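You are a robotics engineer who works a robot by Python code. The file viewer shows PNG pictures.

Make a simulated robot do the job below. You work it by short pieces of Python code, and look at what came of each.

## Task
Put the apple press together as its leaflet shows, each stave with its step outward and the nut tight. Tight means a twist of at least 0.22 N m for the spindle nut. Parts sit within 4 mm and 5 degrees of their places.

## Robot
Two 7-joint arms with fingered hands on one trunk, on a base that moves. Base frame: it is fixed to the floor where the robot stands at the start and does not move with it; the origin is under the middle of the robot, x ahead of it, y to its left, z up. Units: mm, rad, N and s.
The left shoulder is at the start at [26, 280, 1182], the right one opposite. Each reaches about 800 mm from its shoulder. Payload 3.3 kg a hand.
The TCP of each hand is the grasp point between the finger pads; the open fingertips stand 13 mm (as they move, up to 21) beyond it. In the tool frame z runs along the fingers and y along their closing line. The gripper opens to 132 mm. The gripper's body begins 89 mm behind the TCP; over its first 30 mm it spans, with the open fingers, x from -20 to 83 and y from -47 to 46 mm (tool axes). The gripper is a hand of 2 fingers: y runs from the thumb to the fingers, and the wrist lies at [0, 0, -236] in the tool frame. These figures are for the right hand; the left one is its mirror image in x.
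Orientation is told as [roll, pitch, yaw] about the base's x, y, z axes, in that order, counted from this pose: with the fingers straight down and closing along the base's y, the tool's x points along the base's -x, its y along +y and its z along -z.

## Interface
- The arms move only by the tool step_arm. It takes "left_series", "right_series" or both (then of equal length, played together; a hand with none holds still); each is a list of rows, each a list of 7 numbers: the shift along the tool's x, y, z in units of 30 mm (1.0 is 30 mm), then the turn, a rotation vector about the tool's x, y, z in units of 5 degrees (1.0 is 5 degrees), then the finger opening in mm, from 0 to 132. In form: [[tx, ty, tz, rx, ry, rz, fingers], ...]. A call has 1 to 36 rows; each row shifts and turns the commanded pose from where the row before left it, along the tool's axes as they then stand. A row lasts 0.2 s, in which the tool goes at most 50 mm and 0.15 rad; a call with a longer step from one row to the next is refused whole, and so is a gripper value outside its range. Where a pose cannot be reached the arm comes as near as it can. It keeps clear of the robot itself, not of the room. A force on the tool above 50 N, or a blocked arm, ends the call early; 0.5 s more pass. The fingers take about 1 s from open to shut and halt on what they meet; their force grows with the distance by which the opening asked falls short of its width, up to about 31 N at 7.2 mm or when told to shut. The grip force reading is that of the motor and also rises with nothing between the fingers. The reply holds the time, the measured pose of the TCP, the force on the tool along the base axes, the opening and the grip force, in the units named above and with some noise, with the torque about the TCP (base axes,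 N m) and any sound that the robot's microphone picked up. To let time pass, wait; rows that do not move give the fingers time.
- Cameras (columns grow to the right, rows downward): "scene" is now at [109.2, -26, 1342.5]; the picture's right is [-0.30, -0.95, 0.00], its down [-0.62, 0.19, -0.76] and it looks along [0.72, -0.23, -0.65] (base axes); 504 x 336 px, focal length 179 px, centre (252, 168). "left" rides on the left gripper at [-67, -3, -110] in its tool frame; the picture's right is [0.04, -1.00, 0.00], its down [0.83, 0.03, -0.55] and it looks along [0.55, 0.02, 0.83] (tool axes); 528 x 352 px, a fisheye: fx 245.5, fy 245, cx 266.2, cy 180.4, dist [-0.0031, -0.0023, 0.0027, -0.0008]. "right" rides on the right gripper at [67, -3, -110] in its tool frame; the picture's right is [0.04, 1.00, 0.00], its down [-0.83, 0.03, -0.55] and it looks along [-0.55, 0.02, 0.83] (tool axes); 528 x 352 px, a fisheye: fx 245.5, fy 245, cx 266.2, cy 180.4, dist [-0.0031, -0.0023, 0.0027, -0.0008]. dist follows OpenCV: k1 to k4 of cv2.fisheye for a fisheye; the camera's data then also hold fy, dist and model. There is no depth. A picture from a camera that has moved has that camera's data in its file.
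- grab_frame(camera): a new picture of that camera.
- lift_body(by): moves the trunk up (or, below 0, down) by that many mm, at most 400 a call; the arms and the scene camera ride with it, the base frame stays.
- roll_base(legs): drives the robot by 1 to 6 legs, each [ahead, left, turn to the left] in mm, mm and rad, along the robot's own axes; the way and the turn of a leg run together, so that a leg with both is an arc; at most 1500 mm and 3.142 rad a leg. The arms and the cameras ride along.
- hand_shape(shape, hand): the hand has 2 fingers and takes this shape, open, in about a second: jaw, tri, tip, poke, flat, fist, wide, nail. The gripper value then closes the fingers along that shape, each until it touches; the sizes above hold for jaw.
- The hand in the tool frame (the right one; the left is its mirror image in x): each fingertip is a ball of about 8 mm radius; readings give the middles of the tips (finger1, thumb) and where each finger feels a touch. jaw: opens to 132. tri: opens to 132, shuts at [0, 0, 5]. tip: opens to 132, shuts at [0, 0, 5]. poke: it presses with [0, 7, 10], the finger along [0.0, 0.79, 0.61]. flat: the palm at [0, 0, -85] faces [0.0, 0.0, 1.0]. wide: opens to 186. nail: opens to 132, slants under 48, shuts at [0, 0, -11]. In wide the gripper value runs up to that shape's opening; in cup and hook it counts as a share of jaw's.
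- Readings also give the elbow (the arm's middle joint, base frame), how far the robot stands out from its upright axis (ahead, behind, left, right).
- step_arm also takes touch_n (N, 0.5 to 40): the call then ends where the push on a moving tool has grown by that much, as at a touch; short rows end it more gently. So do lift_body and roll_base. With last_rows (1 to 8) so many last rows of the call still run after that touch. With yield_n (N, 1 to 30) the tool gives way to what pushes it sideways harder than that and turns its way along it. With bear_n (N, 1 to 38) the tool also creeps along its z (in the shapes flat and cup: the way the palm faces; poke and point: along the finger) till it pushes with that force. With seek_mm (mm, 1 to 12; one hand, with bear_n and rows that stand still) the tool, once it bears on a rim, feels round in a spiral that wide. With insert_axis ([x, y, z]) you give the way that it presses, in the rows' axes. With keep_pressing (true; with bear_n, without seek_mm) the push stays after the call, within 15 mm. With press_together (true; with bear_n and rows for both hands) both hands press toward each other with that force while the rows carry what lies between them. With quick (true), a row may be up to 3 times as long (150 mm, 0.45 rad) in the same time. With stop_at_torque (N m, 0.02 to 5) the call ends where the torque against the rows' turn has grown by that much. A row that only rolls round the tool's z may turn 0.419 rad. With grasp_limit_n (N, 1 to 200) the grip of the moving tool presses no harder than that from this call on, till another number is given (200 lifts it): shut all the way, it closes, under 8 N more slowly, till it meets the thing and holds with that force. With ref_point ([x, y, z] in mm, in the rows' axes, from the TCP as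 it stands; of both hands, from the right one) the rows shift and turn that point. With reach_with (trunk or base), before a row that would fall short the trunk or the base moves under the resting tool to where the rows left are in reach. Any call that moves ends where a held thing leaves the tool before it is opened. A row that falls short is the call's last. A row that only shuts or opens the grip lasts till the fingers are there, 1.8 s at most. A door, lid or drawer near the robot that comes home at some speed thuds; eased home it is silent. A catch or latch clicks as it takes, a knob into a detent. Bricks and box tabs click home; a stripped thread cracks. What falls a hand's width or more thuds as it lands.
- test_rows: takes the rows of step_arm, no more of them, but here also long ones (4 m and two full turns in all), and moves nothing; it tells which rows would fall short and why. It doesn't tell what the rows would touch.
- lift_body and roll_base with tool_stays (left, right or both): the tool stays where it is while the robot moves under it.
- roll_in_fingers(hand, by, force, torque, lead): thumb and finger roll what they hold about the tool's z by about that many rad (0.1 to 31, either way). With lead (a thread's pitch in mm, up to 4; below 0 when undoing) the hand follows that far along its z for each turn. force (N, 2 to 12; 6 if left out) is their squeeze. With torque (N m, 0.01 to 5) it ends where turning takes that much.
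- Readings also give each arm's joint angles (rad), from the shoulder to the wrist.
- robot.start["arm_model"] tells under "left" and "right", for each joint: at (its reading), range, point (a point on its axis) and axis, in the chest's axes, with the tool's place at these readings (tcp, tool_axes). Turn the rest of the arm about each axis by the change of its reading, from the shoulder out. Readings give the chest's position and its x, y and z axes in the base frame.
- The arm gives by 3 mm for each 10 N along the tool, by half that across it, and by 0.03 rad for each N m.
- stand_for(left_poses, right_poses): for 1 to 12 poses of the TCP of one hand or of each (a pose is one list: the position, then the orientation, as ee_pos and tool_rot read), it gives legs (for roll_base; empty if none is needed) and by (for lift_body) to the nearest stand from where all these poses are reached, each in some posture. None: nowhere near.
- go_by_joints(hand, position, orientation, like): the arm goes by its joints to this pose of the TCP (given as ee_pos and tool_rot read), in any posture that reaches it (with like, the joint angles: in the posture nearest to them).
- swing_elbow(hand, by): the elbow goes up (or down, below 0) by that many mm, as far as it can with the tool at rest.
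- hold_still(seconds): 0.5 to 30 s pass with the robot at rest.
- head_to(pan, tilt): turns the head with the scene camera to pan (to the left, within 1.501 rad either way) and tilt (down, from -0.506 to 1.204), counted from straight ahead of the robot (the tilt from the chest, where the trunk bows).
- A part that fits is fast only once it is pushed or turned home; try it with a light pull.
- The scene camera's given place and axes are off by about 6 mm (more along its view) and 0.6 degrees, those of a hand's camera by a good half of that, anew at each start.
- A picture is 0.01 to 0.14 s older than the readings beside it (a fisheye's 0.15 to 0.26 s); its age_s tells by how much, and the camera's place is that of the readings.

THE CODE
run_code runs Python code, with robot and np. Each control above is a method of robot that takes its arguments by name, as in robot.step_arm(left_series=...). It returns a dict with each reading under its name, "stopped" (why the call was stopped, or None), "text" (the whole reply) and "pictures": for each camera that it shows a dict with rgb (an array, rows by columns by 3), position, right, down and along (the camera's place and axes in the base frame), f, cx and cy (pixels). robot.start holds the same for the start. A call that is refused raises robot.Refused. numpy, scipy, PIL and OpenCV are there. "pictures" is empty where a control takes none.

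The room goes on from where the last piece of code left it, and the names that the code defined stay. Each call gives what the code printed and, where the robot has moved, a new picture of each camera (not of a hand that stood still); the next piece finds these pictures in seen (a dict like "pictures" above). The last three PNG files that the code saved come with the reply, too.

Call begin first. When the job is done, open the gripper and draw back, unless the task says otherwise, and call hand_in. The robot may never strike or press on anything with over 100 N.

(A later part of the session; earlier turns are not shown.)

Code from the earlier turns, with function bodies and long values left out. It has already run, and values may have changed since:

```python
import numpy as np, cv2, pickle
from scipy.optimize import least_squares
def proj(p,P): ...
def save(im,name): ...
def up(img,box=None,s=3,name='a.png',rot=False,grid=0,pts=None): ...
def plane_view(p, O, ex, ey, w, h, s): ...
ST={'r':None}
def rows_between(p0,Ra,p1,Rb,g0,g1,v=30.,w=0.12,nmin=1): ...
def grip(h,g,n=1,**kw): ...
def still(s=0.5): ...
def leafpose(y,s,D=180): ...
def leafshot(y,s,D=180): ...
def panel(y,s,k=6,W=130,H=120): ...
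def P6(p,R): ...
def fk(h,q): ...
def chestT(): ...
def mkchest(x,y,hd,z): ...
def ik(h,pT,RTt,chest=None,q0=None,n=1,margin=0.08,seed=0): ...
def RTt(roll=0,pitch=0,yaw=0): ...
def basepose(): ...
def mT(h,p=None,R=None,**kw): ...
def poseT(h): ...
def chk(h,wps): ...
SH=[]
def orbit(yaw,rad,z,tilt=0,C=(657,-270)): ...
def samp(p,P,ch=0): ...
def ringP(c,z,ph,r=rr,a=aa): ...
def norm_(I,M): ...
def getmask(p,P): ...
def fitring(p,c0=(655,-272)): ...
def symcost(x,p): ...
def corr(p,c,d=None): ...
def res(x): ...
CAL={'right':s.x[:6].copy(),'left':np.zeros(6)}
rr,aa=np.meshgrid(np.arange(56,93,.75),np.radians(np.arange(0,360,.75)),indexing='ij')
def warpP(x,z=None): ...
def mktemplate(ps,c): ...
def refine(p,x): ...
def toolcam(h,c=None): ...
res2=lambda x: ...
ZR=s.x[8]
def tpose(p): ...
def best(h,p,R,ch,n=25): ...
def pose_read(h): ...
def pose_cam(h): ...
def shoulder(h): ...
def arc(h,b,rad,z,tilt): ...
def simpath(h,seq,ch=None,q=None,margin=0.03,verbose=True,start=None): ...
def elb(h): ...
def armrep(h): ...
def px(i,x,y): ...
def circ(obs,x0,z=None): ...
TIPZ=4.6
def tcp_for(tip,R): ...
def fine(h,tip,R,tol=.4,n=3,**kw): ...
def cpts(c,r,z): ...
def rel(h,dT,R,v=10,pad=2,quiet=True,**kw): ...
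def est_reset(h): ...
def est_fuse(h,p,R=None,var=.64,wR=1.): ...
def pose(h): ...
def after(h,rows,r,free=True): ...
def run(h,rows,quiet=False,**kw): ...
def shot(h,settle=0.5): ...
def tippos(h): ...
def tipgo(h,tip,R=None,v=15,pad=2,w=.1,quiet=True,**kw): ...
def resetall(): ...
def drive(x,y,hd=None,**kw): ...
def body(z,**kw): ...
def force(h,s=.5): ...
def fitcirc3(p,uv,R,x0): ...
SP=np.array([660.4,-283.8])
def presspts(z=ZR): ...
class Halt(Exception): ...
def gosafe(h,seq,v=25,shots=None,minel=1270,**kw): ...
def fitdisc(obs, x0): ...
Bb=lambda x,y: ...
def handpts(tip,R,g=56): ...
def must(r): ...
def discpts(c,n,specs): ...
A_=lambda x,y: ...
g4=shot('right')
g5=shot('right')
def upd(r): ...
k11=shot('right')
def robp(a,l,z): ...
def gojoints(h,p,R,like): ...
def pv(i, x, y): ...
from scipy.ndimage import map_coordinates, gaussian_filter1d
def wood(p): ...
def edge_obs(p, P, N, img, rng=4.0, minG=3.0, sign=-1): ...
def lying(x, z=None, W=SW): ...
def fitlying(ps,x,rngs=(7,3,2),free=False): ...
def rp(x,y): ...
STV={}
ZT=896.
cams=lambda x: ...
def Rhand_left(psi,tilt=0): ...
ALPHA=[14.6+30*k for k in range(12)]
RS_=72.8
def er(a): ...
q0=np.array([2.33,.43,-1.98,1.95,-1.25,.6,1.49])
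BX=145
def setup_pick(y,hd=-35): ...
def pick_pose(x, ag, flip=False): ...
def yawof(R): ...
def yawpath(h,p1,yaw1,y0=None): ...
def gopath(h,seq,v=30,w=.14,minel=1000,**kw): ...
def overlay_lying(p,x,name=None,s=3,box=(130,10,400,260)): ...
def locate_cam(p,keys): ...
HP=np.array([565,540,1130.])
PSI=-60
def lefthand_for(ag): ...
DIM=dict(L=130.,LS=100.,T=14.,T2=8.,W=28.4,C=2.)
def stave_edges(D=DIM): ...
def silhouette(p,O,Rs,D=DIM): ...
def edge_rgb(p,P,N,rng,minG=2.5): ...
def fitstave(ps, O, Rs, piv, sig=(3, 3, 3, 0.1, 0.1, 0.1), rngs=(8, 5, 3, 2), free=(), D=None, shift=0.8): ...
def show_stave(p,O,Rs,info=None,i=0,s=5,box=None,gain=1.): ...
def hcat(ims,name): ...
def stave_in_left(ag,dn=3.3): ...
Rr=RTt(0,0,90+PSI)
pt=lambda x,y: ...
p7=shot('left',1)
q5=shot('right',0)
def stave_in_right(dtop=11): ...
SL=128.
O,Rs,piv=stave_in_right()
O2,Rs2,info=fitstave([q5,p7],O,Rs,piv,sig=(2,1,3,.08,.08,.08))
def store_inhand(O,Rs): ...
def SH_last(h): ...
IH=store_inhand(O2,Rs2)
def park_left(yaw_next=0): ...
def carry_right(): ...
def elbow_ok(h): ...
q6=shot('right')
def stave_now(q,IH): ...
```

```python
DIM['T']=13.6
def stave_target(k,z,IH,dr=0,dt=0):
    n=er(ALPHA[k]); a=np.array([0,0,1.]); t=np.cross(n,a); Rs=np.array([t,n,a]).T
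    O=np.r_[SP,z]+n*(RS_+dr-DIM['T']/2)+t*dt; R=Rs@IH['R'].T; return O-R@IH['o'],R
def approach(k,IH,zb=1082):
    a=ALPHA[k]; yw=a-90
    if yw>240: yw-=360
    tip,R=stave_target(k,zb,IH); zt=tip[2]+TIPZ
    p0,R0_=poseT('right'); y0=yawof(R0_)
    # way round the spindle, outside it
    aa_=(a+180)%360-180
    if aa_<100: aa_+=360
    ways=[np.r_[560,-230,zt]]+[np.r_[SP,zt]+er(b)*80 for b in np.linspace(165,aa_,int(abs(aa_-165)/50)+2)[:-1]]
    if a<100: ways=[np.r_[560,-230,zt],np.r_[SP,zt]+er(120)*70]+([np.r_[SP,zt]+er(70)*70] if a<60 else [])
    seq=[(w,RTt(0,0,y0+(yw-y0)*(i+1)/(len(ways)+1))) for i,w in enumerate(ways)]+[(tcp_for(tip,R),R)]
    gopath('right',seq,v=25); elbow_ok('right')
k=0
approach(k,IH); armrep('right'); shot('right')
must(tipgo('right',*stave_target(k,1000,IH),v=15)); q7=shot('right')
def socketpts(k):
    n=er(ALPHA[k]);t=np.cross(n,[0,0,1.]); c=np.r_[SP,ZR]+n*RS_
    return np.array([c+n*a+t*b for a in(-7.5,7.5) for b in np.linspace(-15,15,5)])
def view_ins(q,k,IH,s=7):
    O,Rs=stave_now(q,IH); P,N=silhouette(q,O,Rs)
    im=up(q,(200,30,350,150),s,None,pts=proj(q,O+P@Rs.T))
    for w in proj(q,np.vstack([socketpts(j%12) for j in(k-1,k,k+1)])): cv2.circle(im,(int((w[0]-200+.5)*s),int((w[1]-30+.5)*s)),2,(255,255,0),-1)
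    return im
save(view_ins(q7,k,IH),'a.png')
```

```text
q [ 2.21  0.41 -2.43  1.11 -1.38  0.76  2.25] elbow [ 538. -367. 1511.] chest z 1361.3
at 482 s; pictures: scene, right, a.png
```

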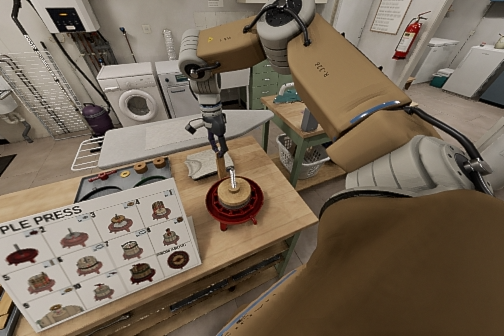

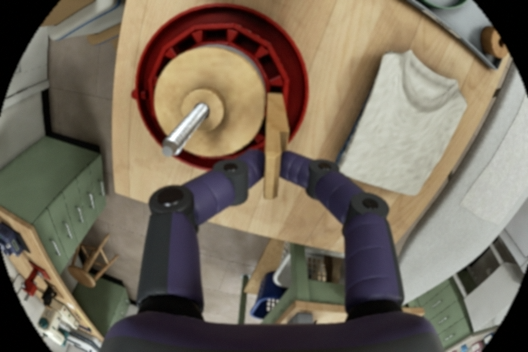

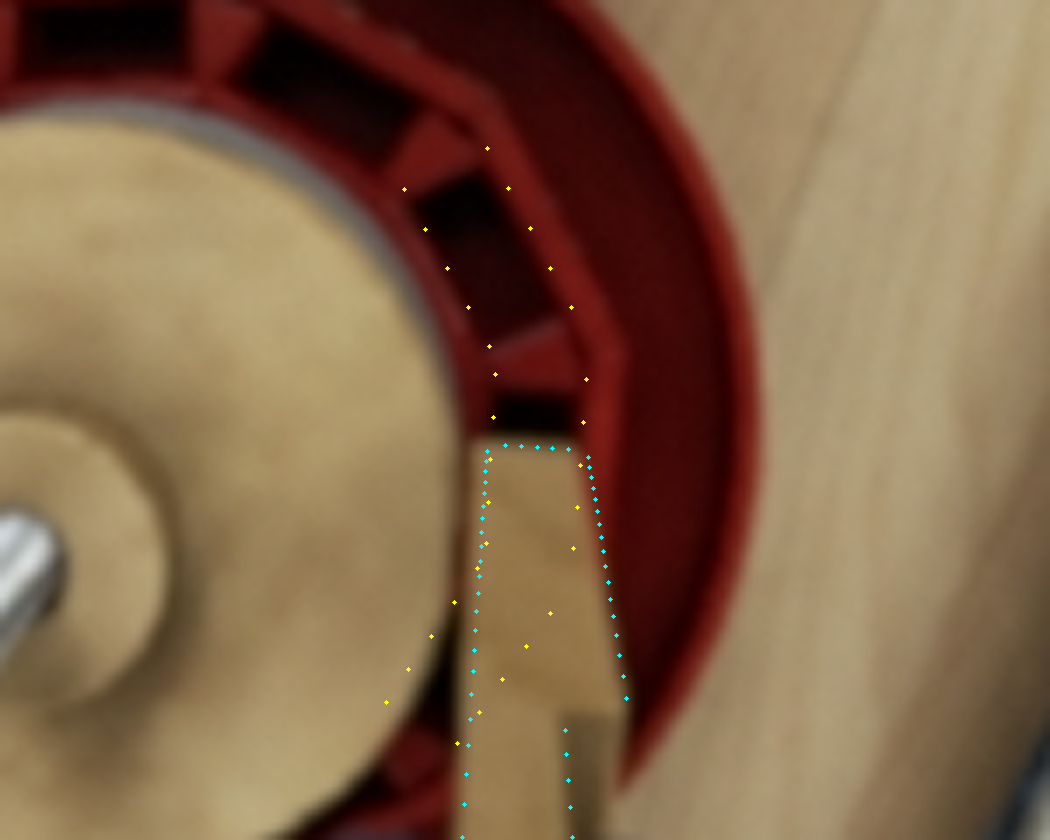

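```python
def getmask2(p,P):
    R_,G_,B2=[samp(p,P,c) for c in range(3)]; uv=proj(p,P)
    m=(G_<0.38*R_+11)&(uv[...,1]>3)&(uv[...,1]<320)&(B2<0.38*R_+13)
    return cv2.erode(m.astype(np.uint8),np.ones((5,7)))>0
def occl_plate(p,P):
    c=p['position']; out=np.zeros(P.shape[:-1],bool)
    for z in(971,989):
        Q=c+(P-c)*((z-c[2])/(P[...,2]-c[2]))[...,None]; out|=np.linalg.norm(Q[...,:2]-SP,axis=-1)<65
    return out
# template in the final calibration, rebuilt about SP
CS=[corr(p,CAL['right']) for p in SH[:21]]
ZR=949.3
T=mktemplate([CS[i] for i in(0,1,3,4,5,6,10,12)],SP); TT=np.tile(T,(1,12))
def ringfit(p,rot=False,verbose=True):
    x=np.zeros(3)
    W=lambda x:ringP(SP+x[:2],ZR,x[2]*.01,rr,aa)
    for it in range(3):
        P=W(x); M=getmask2(p,P)&~occl_plate(p,P)
        M[:,M.sum(0)<20]=False
        Tm=norm_(np.exp(TT+4.5)-10,M)
        f=lambda d:np.r_[((norm_(samp(p,W(x+d)),M)-Tm)*M)[M],(x[2]+d[2])*(1. if rot else 100)]
        s=least_squares(f,np.zeros(3),jac=lambda d:np.stack([(f(d+.2*e)-f(d-.2*e))/.4 for e in np.eye(3)],1),loss='soft_l1',f_scale=.1); x=x+s.x
    if verbose: print('ring offset',x[:2],'rot deg',round(np.degrees(x[2]*.01),2),'n',M.sum(),'rms',np.sqrt((s.fun**2).mean()).round(3))
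    return x
ringfit(q7); ringfit(q7,True); ringfit(k11,True); ringfit(g5,True);ringfit(g4,True)
def refit_inhand(q,IH):
    O,Rs=stave_now(q,IH); piv=Rs.T@(q['tcp']+TIPZ*q['Rt'][:,2]-O)
    O2,Rs2,info=fitstave([q],O,Rs,piv,sig=(.7,.7,.3,.03,.03,.03),rngs=(5,3,2))
    tp=q['tcp']+TIPZ*q['Rt'][:,2]; J=dict(o=q['Rt'].T@(O2-tp),R=q['Rt'].T@Rs2)
    print('inhand',info['n'],round(info['med'],2),'d',info['x']*[1,1,1,57,57,57],'o',J['o']); return J
IH=refit_inhand(q7,IH); save(view_ins(q7,k,IH),'a.png')
```

```text
ring offset [-0.38 -0.82] rot deg -0.0 n 6877 rms 0.217
ring offset [-0.49 -0.81] rot deg -0.17 n 6905 rms 0.217
ring offset [-0.08 -0.45] rot deg 0.45 n 2519 rms 0.277
ring offset [1.86 0.36] rot deg -0.82 n 1322 rms 0.307
ring offset [-0.28 -0.59] rot deg 0.0 n 938 rms 0.103
inhand [58] 0.23 d [ 0.06 -0.46  0.3  -0.46  0.58  0.18] o [  0.91  -0.88 116.39]
at 482 s; pictures: a.png
```

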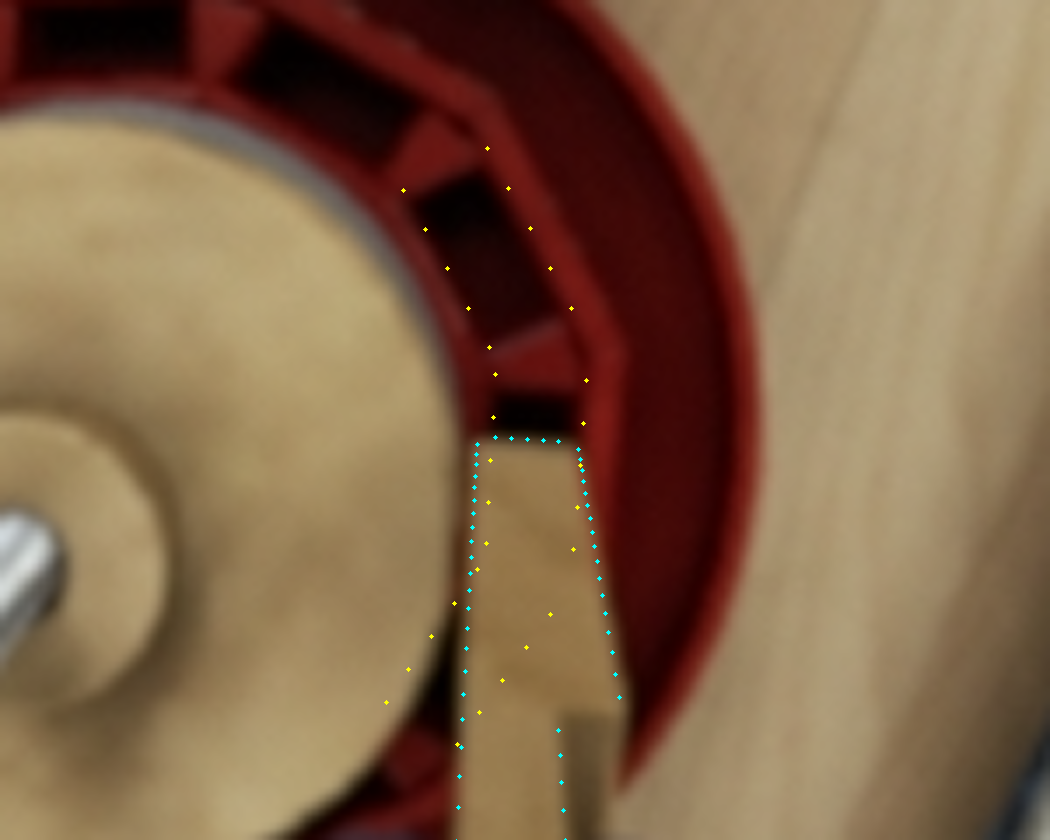

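```python
must(tipgo('right',*stave_target(k,958,IH),v=8,touch_n=2)); q8=shot('right')
IH=refit_inhand(q8,IH); ro=ringfit(q8)
def view_rect(q,k,IH,ro=(0,0),s=9):
    n=er(ALPHA[k]);t=-np.cross(n,[0,0,1.]); c=np.r_[SP+ro[:2],ZR]+n*RS_   # t: toward the camera side (ccw)
    O0=c-n*60+t*75; im=plane_view(q,O0,n,-t,100,100,s); im=(255*(im/255.)**.6).astype(np.uint8).copy()
    pix=lambda P:(int((P-O0)@n*s),int(-(P-O0)@t*s))
    for j in(k-1,k,k+1,k+2):
        for P in socketpts(j%12): cv2.circle(im,pix(P+np.r_[ro[:2],0]),2,(255,255,0),-1)
    O,Rs=stave_now(q,IH)
    for a in(-14,14):
        for b in(0,DIM['T']): cv2.circle(im,pix(O+Rs@[a,b,0]),3,(0,255,255),-1)
    return im
hcat([view_rect(q7,k,IH),view_rect(q8,k,IH)],'a.png'); save(view_ins(q8,k,IH),'b.png')
```

```text
inhand [59] 0.42 d [-0.22 -0.03  0.34 -0.27 -0.24  0.14] o [  0.62  -1.47 116.05]
ring offset [ 0.18 -0.33] rot deg -0.0 n 6341 rms 0.252
at 485 s; pictures: scene, right, a.png, b.png
```

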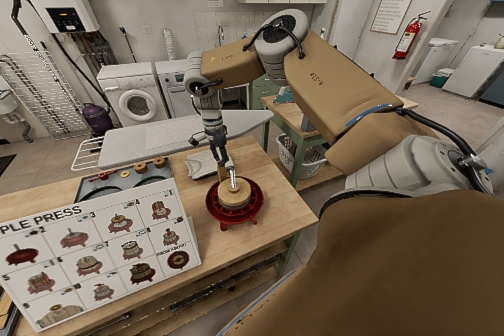

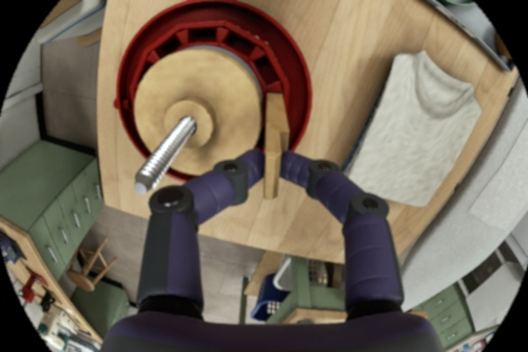

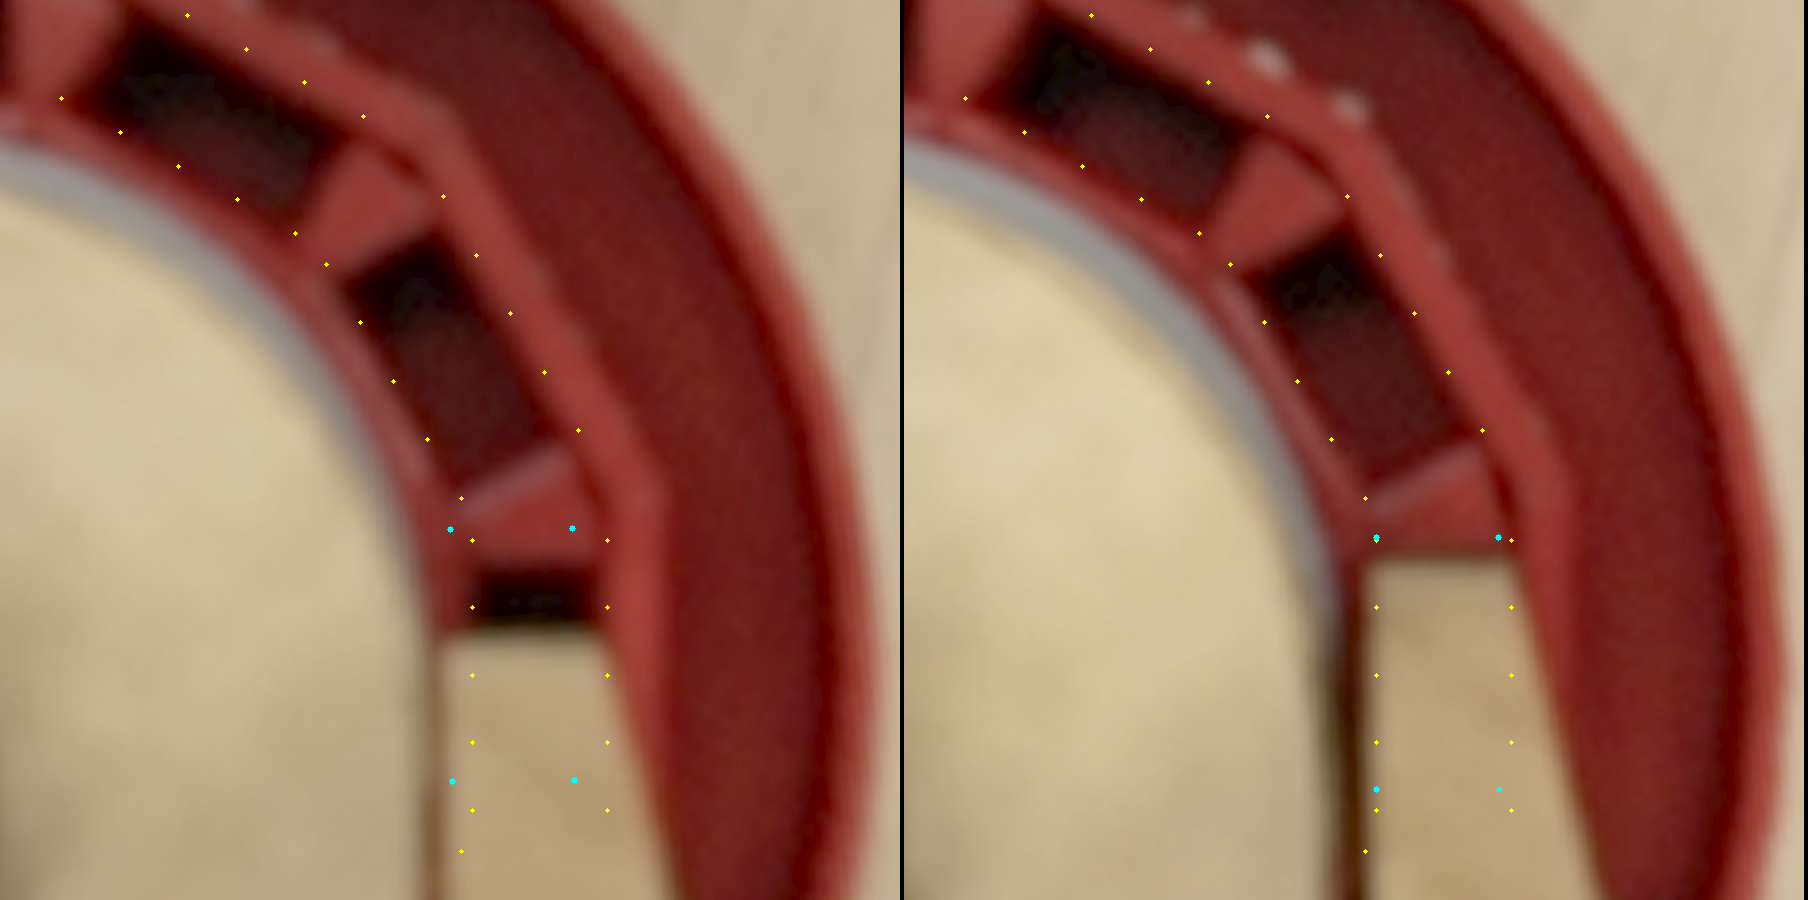

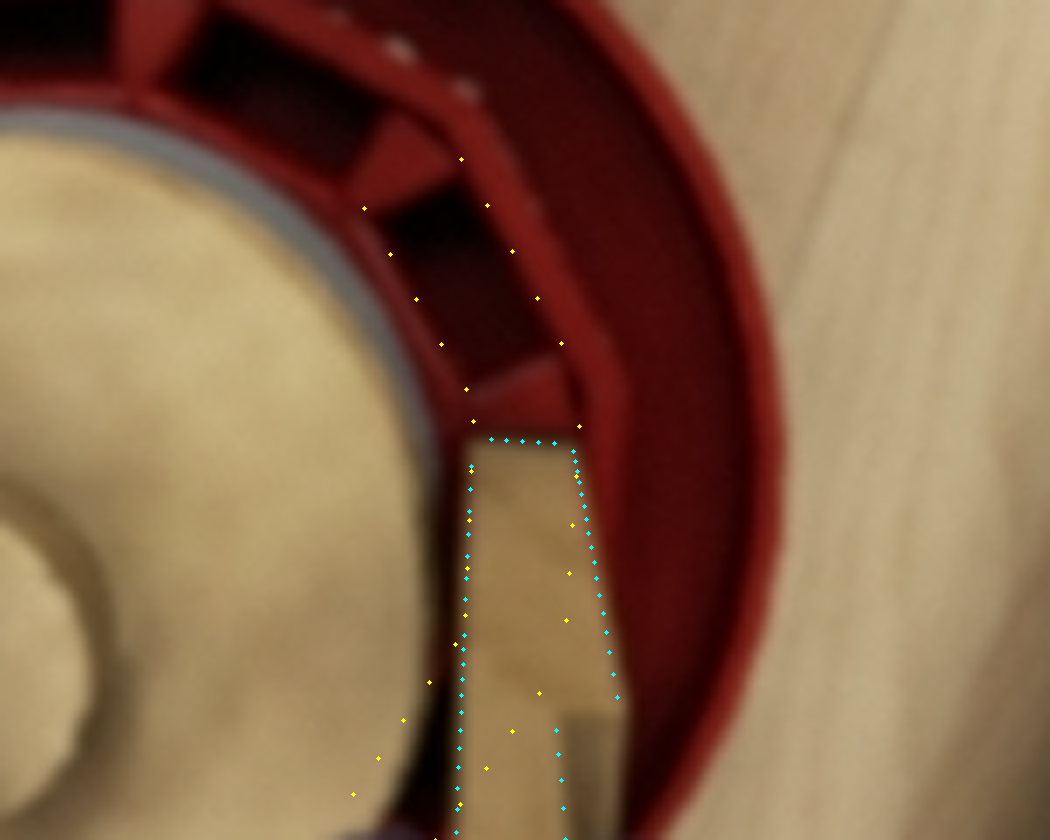

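```python
def ins_target(k,z,IH,ro,dr=0,dt=.4):
    tip,R=stave_target(k,z,IH,dr,dt); return tip+np.r_[ro[:2],0],R
def bottom_z(IH):
    tp,R=tippos('right'); return (tp+R@IH['o'])[2]
must(tipgo('right',*ins_target(k,955,IH,ro),v=3)); q9=shot('right')
r=tipgo('right',*ins_target(k,922,IH,ro),v=1.5,touch_n=2,quiet=False); F=force('right'); q10=shot('right',0); print('bottom',bottom_z(IH),F)
J=refit_inhand(q10,IH)
hcat([view_rect(q9,k,IH,ro,7),view_ins(q10,k,IH,6)],'a.png')
```

```text
right t 490.3 pos [ 727.3  -264.47 1050.6 ] rpy [ -1.1  -1.2 -75.2] F [ 0.2 -0.4  0.5] M [ 0.02  0.   -0.01] w 5.3 gf 20.4 STOP: stopped in row 19 (right hand): the force on the tool changed by as much as was asked; the commanded pose now lies on the row's line, as far along as the tool got
bottom 930.5693631496911 [-0.04  0.19  0.1 ]
inhand [55] 0.33 d [ 0.27  0.4   0.1   0.04 -1.67 -2.1 ] o [ -2.92  -1.12 115.92]
at 491 s; pictures: scene, right, a.png
```

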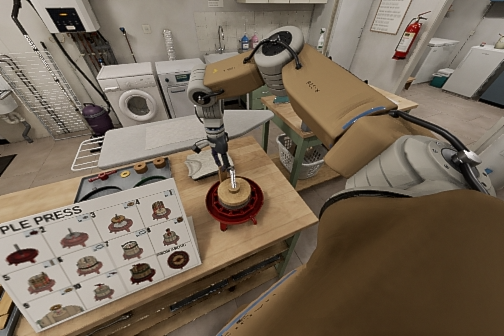

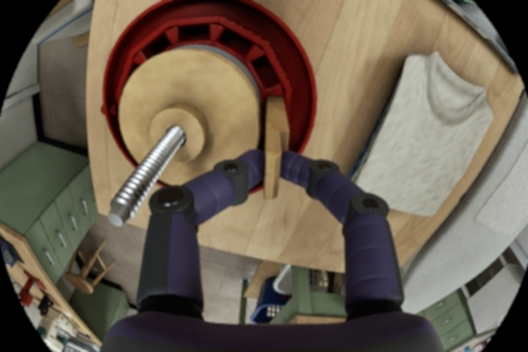

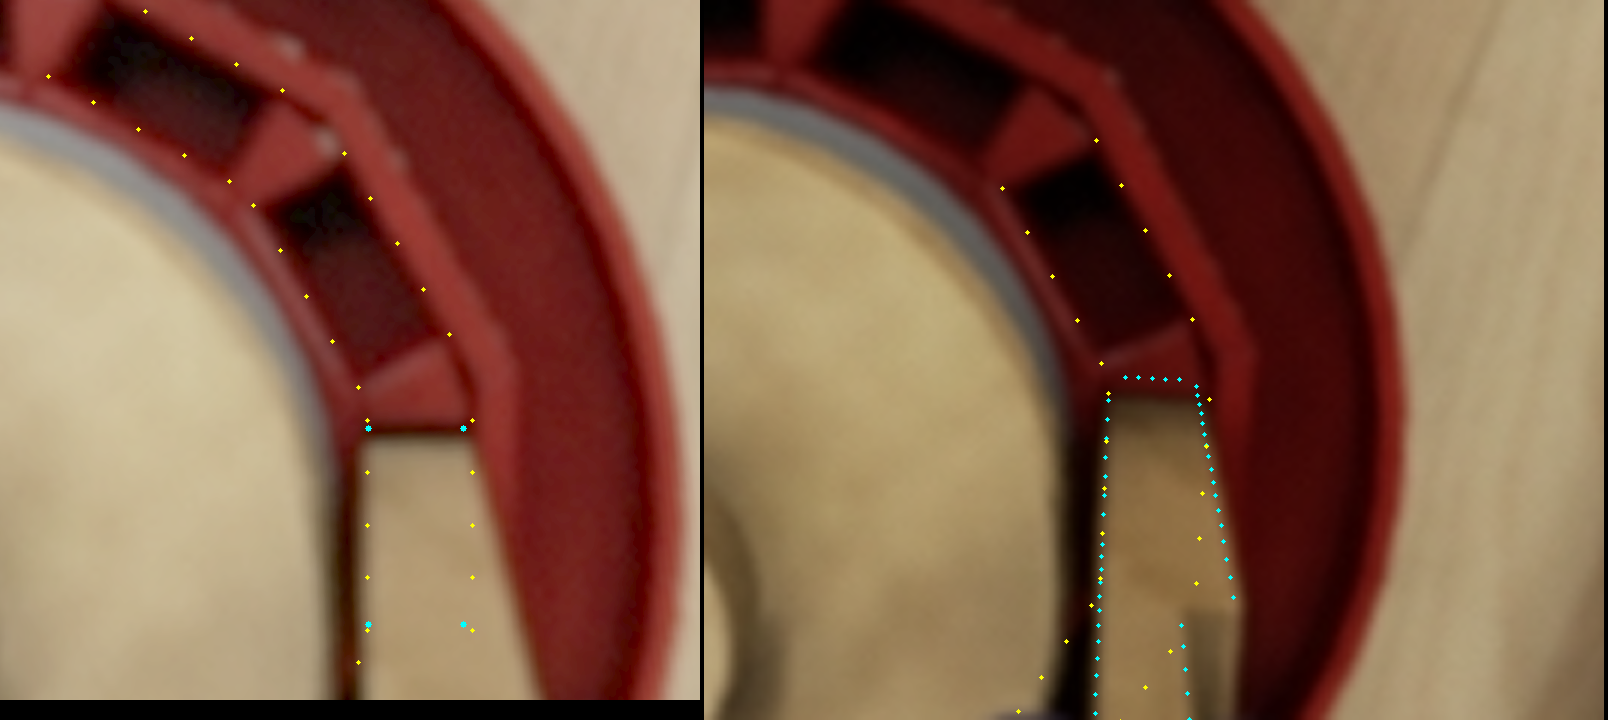

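```python
_,Rc=poseT('right')
must(rel('right',[0,0,-1.5],Rc,v=.75)); print(force('right'))
must(rel('right',[0,0,0.8],Rc,v=1))
must(grip('right',10)); must(grip('right',19))
must(rel('right',[0,0,45],Rc,v=8)); q11=shot('right')
def placed_pose(k):
    n=er(ALPHA[k]); a=np.array([0,0,1.]); Rs=np.array([np.cross(n,a),n,a]).T; return np.r_[SP,929.5]+n*(RS_-DIM['T']/2),Rs
hcat([show_stave(q11,*placed_pose(k),s=7,box=(200,30,350,170))],'a.png')
```

```text
[-0.44 -0.34  3.3 ]
right t 493.6 pos [ 728.37 -264.62 1050.6 ] rpy [ -1.1  -1.2 -75.2] F [0.4 0.7 0.7] M [-0.01  0.02 -0.01] w 9.9 gf 0.1 STOP: None
right t 494.5 pos [ 728.35 -264.52 1050.5 ] rpy [ -1.1  -1.2 -75.2] F [-0.3 -0.1 -0.3] M [0.01 0.01 0.02] w 18.5 gf 0.1 STOP: None
at 497 s; pictures: scene, right, a.png
```

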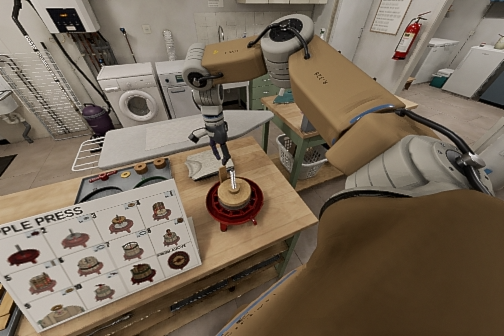

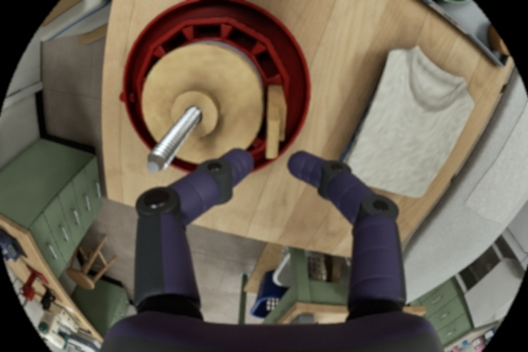

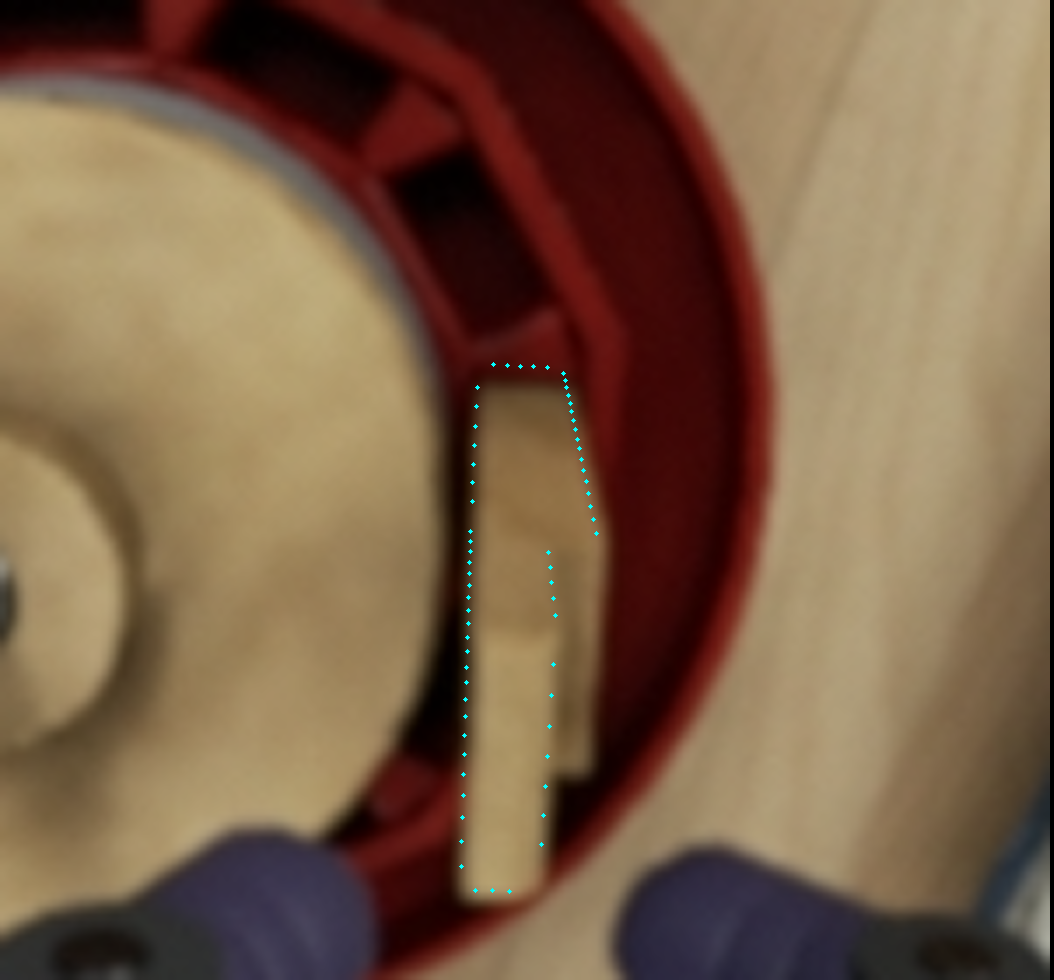

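```python
del STV['L']; DONE=[0]
def leave_press():
    p,R=poseT('right')
    gopath('right',[(np.r_[p[:2],1205],R)],v=25)
    hd=basepose()[2]; q7_=ST['r']['right_joint angles'][6]; y0=yawof(R); y0+=360*np.round((hd+(1.0-q7_)*57.3-y0)/360)
    gopath('right',yawpath('right',robp(390,-130,1205),hd+30,y0)); elbow_ok('right')
    assert tippos('right')[0][2]>1190 and tippos('left')[0][0]<530
    must(drive(BX,-130,0))
def goto_tray(y,hd=-35):
    yb=y-190
    assert tippos('right')[0][2]>1190 and tippos('left')[0][2]>1100
    if abs(basepose()[2])>2 and abs(basepose()[1]-yb)>150: must(drive(BX,basepose()[1],0))
    must(drive(BX,yb,hd))
def lyaw_now():
    hd=basepose()[2]; q7_=ST['r']['left_joint angles'][6]; y0=yawof(poseT('left')[1]); return y0+360*np.round((hd+(q7_+2.0)*57.3-y0)/360)
def hover_left(key,G,yaw,z=950):
    p,_=poseT('left'); y0=lyaw_now()
    seq=yawpath('left',[G[0],G[1],max(z,min(p[2],1000))],yaw,y0)+[(np.r_[G[:2],z],RTt(0,0,yaw))]
    gopath('left',seq)
    p=shot('left'); y,n,e=fitlying([p],STV[key]); d=y[:3]-STV[key]
    print(key,'refit',d[:2],round(np.degrees(d[2]),1),n,round(e,2))
    if n<18 or e>.7: overlay_lying(p,y,'a.png',4); raise Halt('poor fit')
    STV[key]=y[:3]; return p
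def drag(key,d,yawoff=90):
    x=STV[key]; G,yaw=pick_pose(x,55); yaw=(yaw+yawoff+50)%360-50
    hover_left(key,G,yaw); G,_=pick_pose(STV[key],55); R=RTt(0,0,yaw)
    must(grip('left',30)); must(tipgo('left',G+[0,0,910],R,v=10,touch_n=3)); shot('left')
    r=tipgo('left',G+[0,0,899],R,v=1,touch_n=2,quiet=False); assert r['stopped']
    rows=[[0,0,0,0,0,0,30.]]*4+rows_between(np.zeros(3),R,np.r_[d,0.],R,30.,30.,5,.1)+[[0,0,0,0,0,0,30.]]*2
    r=must(run('left',rows,bear_n=2.5))
    must(rel('left',[0,0,45],R,v=10)); STV[key]=STV[key]+np.r_[d,0]
    return shot('left')
leave_press(); goto_tray(630); robot.head_to(pan=0.5,tilt=0.9)
p=drag('F0',[78,-12]); y,n,e=fitlying([p],STV['F0']); print(y[:3]-STV['F0'],n,e); overlay_lying(p,y,'a.png',3)
```

```text
base [ 147.4 -135.2   -0.1] STOP None
base [139.7 444.4 -35. ] STOP None
F0 refit [-0.86  0.1 ] 0.1 30 0.29
left t 519.8 pos [626.97 634.81 949.8 ] rpy [-0.   0.1 89.7] F [ 0.3 -0.   0.4] M [-0.02 -0.01  0.  ] w 25.8 gf 0.0 STOP: None
left t 524.0 pos [626.51 632.12 911.7 ] rpy [ 0.   0.1 89.6] F [-0.3  0.2 -0.1] M [ 0.03 -0.    0.  ] w 30.0 gf 0.0 STOP: stopped in row 6 (left hand): the force on the tool changed by as much as was asked; the commanded pose now lies on the row's line, as far along as the tool got
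left t 528.6 pos [705.09 620.18 911.7 ] rpy [ 0.1  0.1 89.6] F [0.4 1.6 4.3] M [-0.02  0.08 -0.01] w 32.2 gf 0.0 STOP: None
[-10.76   3.55   0.  ] 20 0.1523873102246721
at 531 s; pictures: scene, right, left, a.png
```

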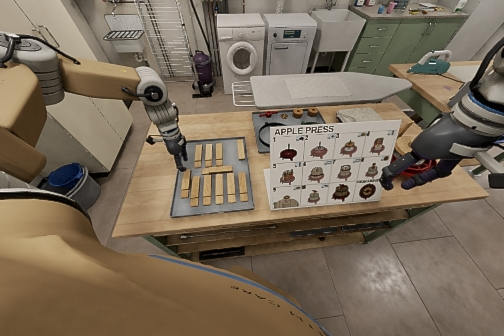

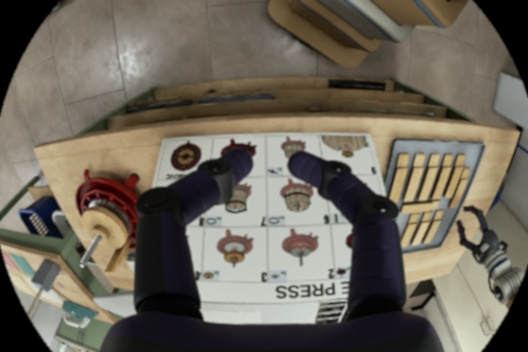

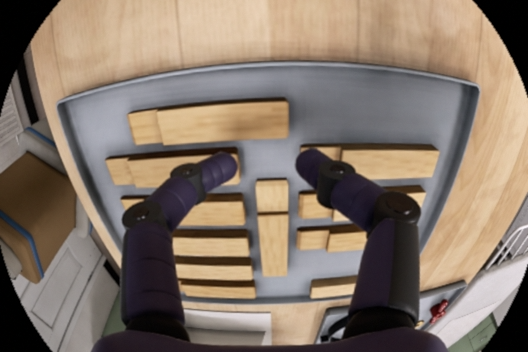

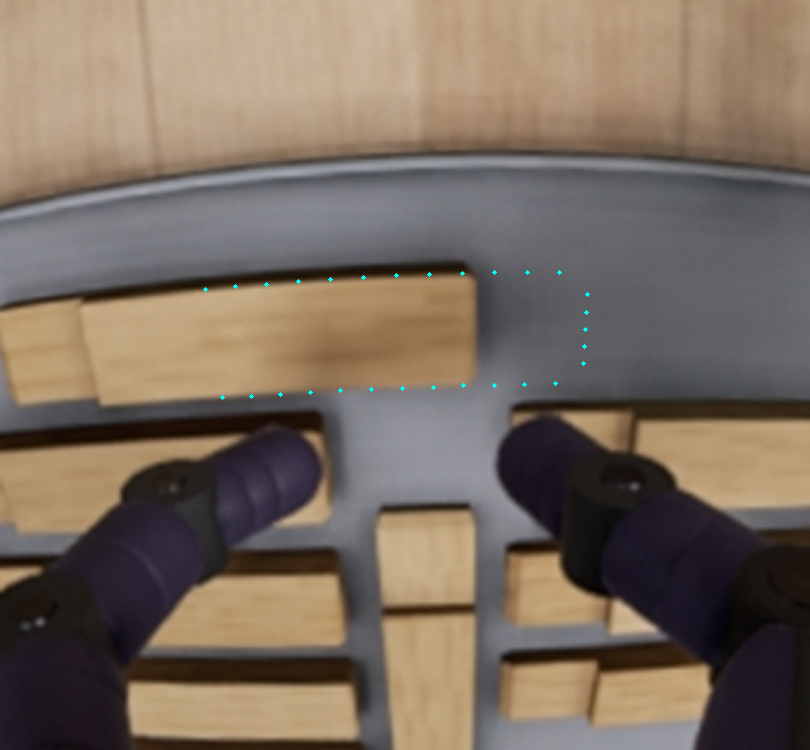

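```python
def coarse_lying(p,x,ra=50,rt=12,rang=10):
    best=None; img=wood(p)
    for dang in np.radians(np.arange(-rang,rang+.1,2.)):
        a=np.array([np.cos(x[2]+dang),np.sin(x[2]+dang),0]);t=np.array([-a[1],a[0],0])
        U,V=np.meshgrid(np.arange(-ra-70,ra+90.,1.),np.arange(-rt-22,rt+22.1,1.),indexing='ij')
        uv=proj(p,np.r_[x[:2],ZT]+U[...,None]*a+V[...,None]*t); I=np.clip(map_coordinates(img,[uv[...,1],uv[...,0]],order=1,mode='nearest'),25,70).astype(np.float32)
        K=np.zeros((140,43),np.float32) # u -58..81 , v -21..21
        K[9:107,8:35]=1/(98*27); K[9:107,2:6]=-.35/(98*4); K[9:107,37:41]=-.35/(98*4); K[1:7,8:35]=-.3/(6*27); K[9:15,8:35]+=.3/(6*27)
        S=cv2.matchTemplate(I,K,cv2.TM_CCORR); i,j=np.unravel_index(S.argmax(),S.shape)
        c=np.r_[x[:2],0]+a*(U[i,0]+58)+t*(V[0,j]+21)
        if best is None or S.max()>best[0]: best=(S.max(),np.r_[c[:2],x[2]+dang])
    return best[1]
c=coarse_lying(p,STV['F0']); y,n,e=fitlying([p],c,rngs=(4,2)); print(c,y,n,e); STV['F0']=y[:3]
im1=overlay_lying(p,y,None,3)
p=drag('F0',[40,-8]); c=coarse_lying(p,STV['F0']); y,n,e=fitlying([p],c,rngs=(4,2)); print(c,y,n,e); STV['F0']=y[:3]
hcat([im1,overlay_lying(p,y,None,3)],'a.png')
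```

```text
[670.36 626.6    3.13] [671.83 626.14   3.13 896.    28.9 ] 31 0.1080107226317053
F0 refit [-0.19  0.87] -0.1 30 0.23
left t 532.5 pos [666.39 626.24 951.2 ] rpy [-0.1  0.  89.7] F [-0.6  1.  -0.2] M [ 0.01 -0.02  0.01] w 30.6 gf 0.1 STOP: None
left t 536.4 pos [666.81 625.83 912.1 ] rpy [ 0.   0.  89.6] F [0.3 0.9 1.4] M [0.01 0.01 0.  ] w 31.0 gf 0.1 STOP: stopped in row 4 (left hand): the force on the tool changed by as much as was asked; the commanded pose now lies on the row's line, as far along as the tool got
left t 539.9 pos [706.78 617.92 911.7 ] rpy [ 0.   0.1 89.6] F [0.1 1.7 3.7] M [-0.   -0.04  0.03] w 28.6 gf 0.0 STOP: None
[704.63 619.07   3.13] [706.17 618.67   3.14 896.    28.9 ] 31 0.2294974730278007
at 542 s; pictures: scene, a.png
```

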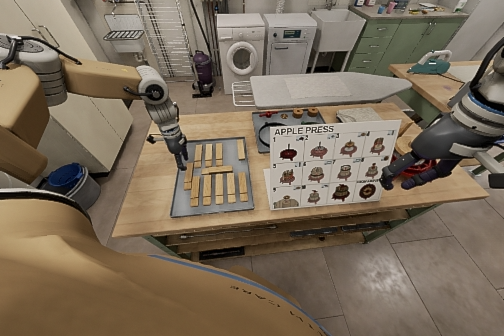

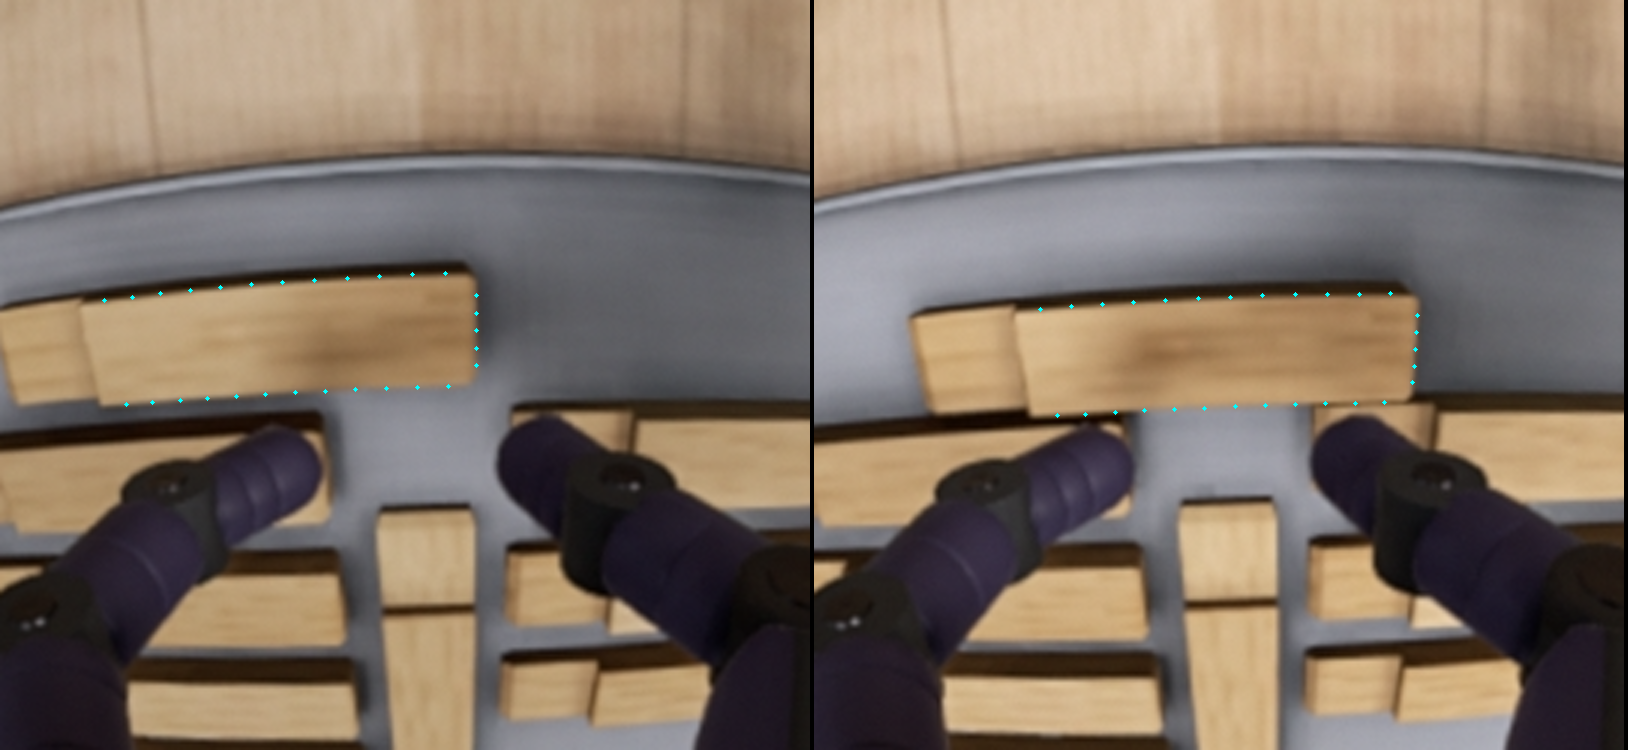

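```python
IMS=[]
def pick(key,ag=55,gap=False,flip=False):
    G,yaw=pick_pose(STV[key],ag,flip); hover_left(key,G,yaw); G,yaw=pick_pose(STV[key],ag,flip); R=RTt(0,0,yaw); ey=R[:,1]
    must(run('left',[[0,0,0,0,0,0,42. if gap else 40.]]*2,quiet=True,grasp_limit_n=20))
    if gap:
        G0=G+ey*(29-14-gap/2)
        must(tipgo('left',G0+[0,0,906],R,v=10,touch_n=3)); shot('left')
        r=tipgo('left',G0+[0,0,896.5],R,v=1.5,touch_n=2); z=tippos('left')[0][2]
        if r['stopped'] and z>900: IMS.append(up(shot('left'),(150,80,390,280),3,None)); hcat(IMS[-1:],'a.png'); raise Halt('thumb stuck high %.1f'%z)
        must(rel('left',ey*7,R,v=2,touch_n=4)); must(rel('left',-ey*3,R,v=2)); G=G0+ey*4
    else:
        must(tipgo('left',G+[0,0,900],R,v=10,touch_n=3)); shot('left')
    r=tipgo('left',G+[0,0,888],R,v=1,touch_n=2); p0=shot('left'); z=tippos('left')[0][2]
    if not r['stopped'] or z>895.3: hcat([up(p0,(150,80,390,280),3,None)],'a.png'); raise Halt('no tray contact %.1f'%z)
    for g in(32,18): must(run('left',[[0,0,0,0,0,0,float(g)]]*2,quiet=True))
    still(.5); w=ST['r']['left_width']
    if not 22<w<28: hcat([up(shot('left'),(150,80,390,280),3,None)],'a.png'); raise Halt('width %.1f'%w)
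    must(rel('left',[0,0,35],R,v=6)); p2=shot('left'); w=ST['r']['left_width']
    print('picked',key,'z',round(z,1),'w',w,ST['r'].get('left_touch'))
    IMS.append(up(p0,(180,90,360,270),2,None)); IMS.append(up(p2,(180,90,360,270),2,None))
    if not 22<w<28: raise Halt('lost')
    del STV[key]
def handover(ag=55,yaw_next=0):
    global IH
    tp,R=tippos('left'); y0=lyaw_now(); bx,by,hd=basepose()
    gopath('left',[(np.r_[tp[:2],1000],R)])
    gopath('left',yawpath('left',robp(400,130,1090),hd+180+PSI,y0))
    tp,R=tippos('left')
    must(drive(BX,625,hd)); must(drive(BX,625,0))
    Gh,Rh=lefthand_for(ag)
    gopath('left',[(tcp_for(Gh,Rh),Rh)]); p3=shot('left')
    O,Rs,piv=stave_in_left(ag+1)
    O1,Rs1,info=fitstave([p3],O,Rs,piv,sig=(1,1,3,.1,.04,.04),rngs=(12,8,5,3,2)); print('left fit',info['n'],round(info['med'],2),info['x']*[1,1,1,57,57,57])
    IMS.append(show_stave(p3,O1,Rs1,s=2))
    top=O1+Rs1@[0,4,SL]
    if info['n'][0]<35 or info['med']>.6 or np.linalg.norm(top-HP)>25: hcat(IMS[-3:],'a.png'); raise Halt('poor left fit')
    must(run('right',[[0,0,0,0,0,0,34.]]*2,quiet=True,grasp_limit_n=20))
    gopath('right',[(tcp_for(top+[0,0,35],Rr),Rr)]); elbow_ok('right'); shot('right')
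    must(tipgo('right',top-[0,0,11],Rr,v=8,touch_n=3)); q2=shot('right')
    IMS.append(show_stave(q2,O1,Rs1,s=3,box=(210,90,330,220)))
    for g in(13,0): must(run('right',[[0,0,0,0,0,0,float(g)]]*2,quiet=True))
    still(.5); w=ST['r']['right_width']
    if not 3.5<w<8.5 or ST['r']['right_gripper_force']<15: hcat(IMS[-4:],'a.png'); raise Halt('right width %.1f'%w)
    for g in(34,60): must(run('left',[[0,0,0,0,0,0,float(g)]]*2,quiet=True))
    must(tipgo('left',HP-Rh[:,2]*35-[0,0,55],Rh,v=12)); p7=shot('left',1); q5=shot('right',0)
    O,Rs,piv=stave_in_right()
    O2,Rs2,info=fitstave([q5,p7],O,Rs,piv,sig=(2,1,3,.08,.08,.08)); print('both fit',info['n'],round(info['med'],2),info['x']*[1,1,1,57,57,57,1,1,1])
    IMS.append(show_stave(q5,O2,Rs2,info,0,3)); IMS.append(show_stave(p7,O2,Rs2,info,1,2))
    tp=q5['tcp']+TIPZ*q5['Rt'][:,2]; IH=dict(o=q5['Rt'].T@(O2-tp),R=q5['Rt'].T@Rs2); print('IH',IH['o'])
    if min(info['n'])<25 or info['med']>.6 or not 108<IH['o'][2]<123: hcat(IMS[-4:],'a.png'); raise Halt('poor in-hand fit')
    park_left(yaw_next); carry_right()
IMS=[]; pick('F0',50); handover(50); hcat(IMS,'a.png')
```

```text
F0 refit [0.75 1.12] -0.1 31 0.32
left t 551.5 pos [706.4  619.06 898.8 ] rpy [-0.  -0.2 -0.3] F [-1.2 -0.7  1.1] M [ 0.03 -0.01  0.02] w 38.3 gf 0.0 STOP: stopped in row 7 (left hand): the force on the tool changed by as much as was asked; the commanded pose now lies on the row's line, as far along as the tool got
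picked F0 z 894.1 w 26.7 [[-0.1, 14.5, 3.3], [0.1, -14.0, 4.0]]
base [144.4 621.6 -35. ] STOP None
base [141.4 625.5   0.4] STOP None
left fit [66] 0.25 [-0.19  1.09  2.88  1.39  0.12 -0.64]
both fit [56, 53] 0.17 [-0.9  -0.25  0.71  0.16  0.08  0.88  0.3   0.67  0.45]
IH [  1.01  -3.15 116.3 ]
at 592 s; pictures: scene, right, left, a.png
```

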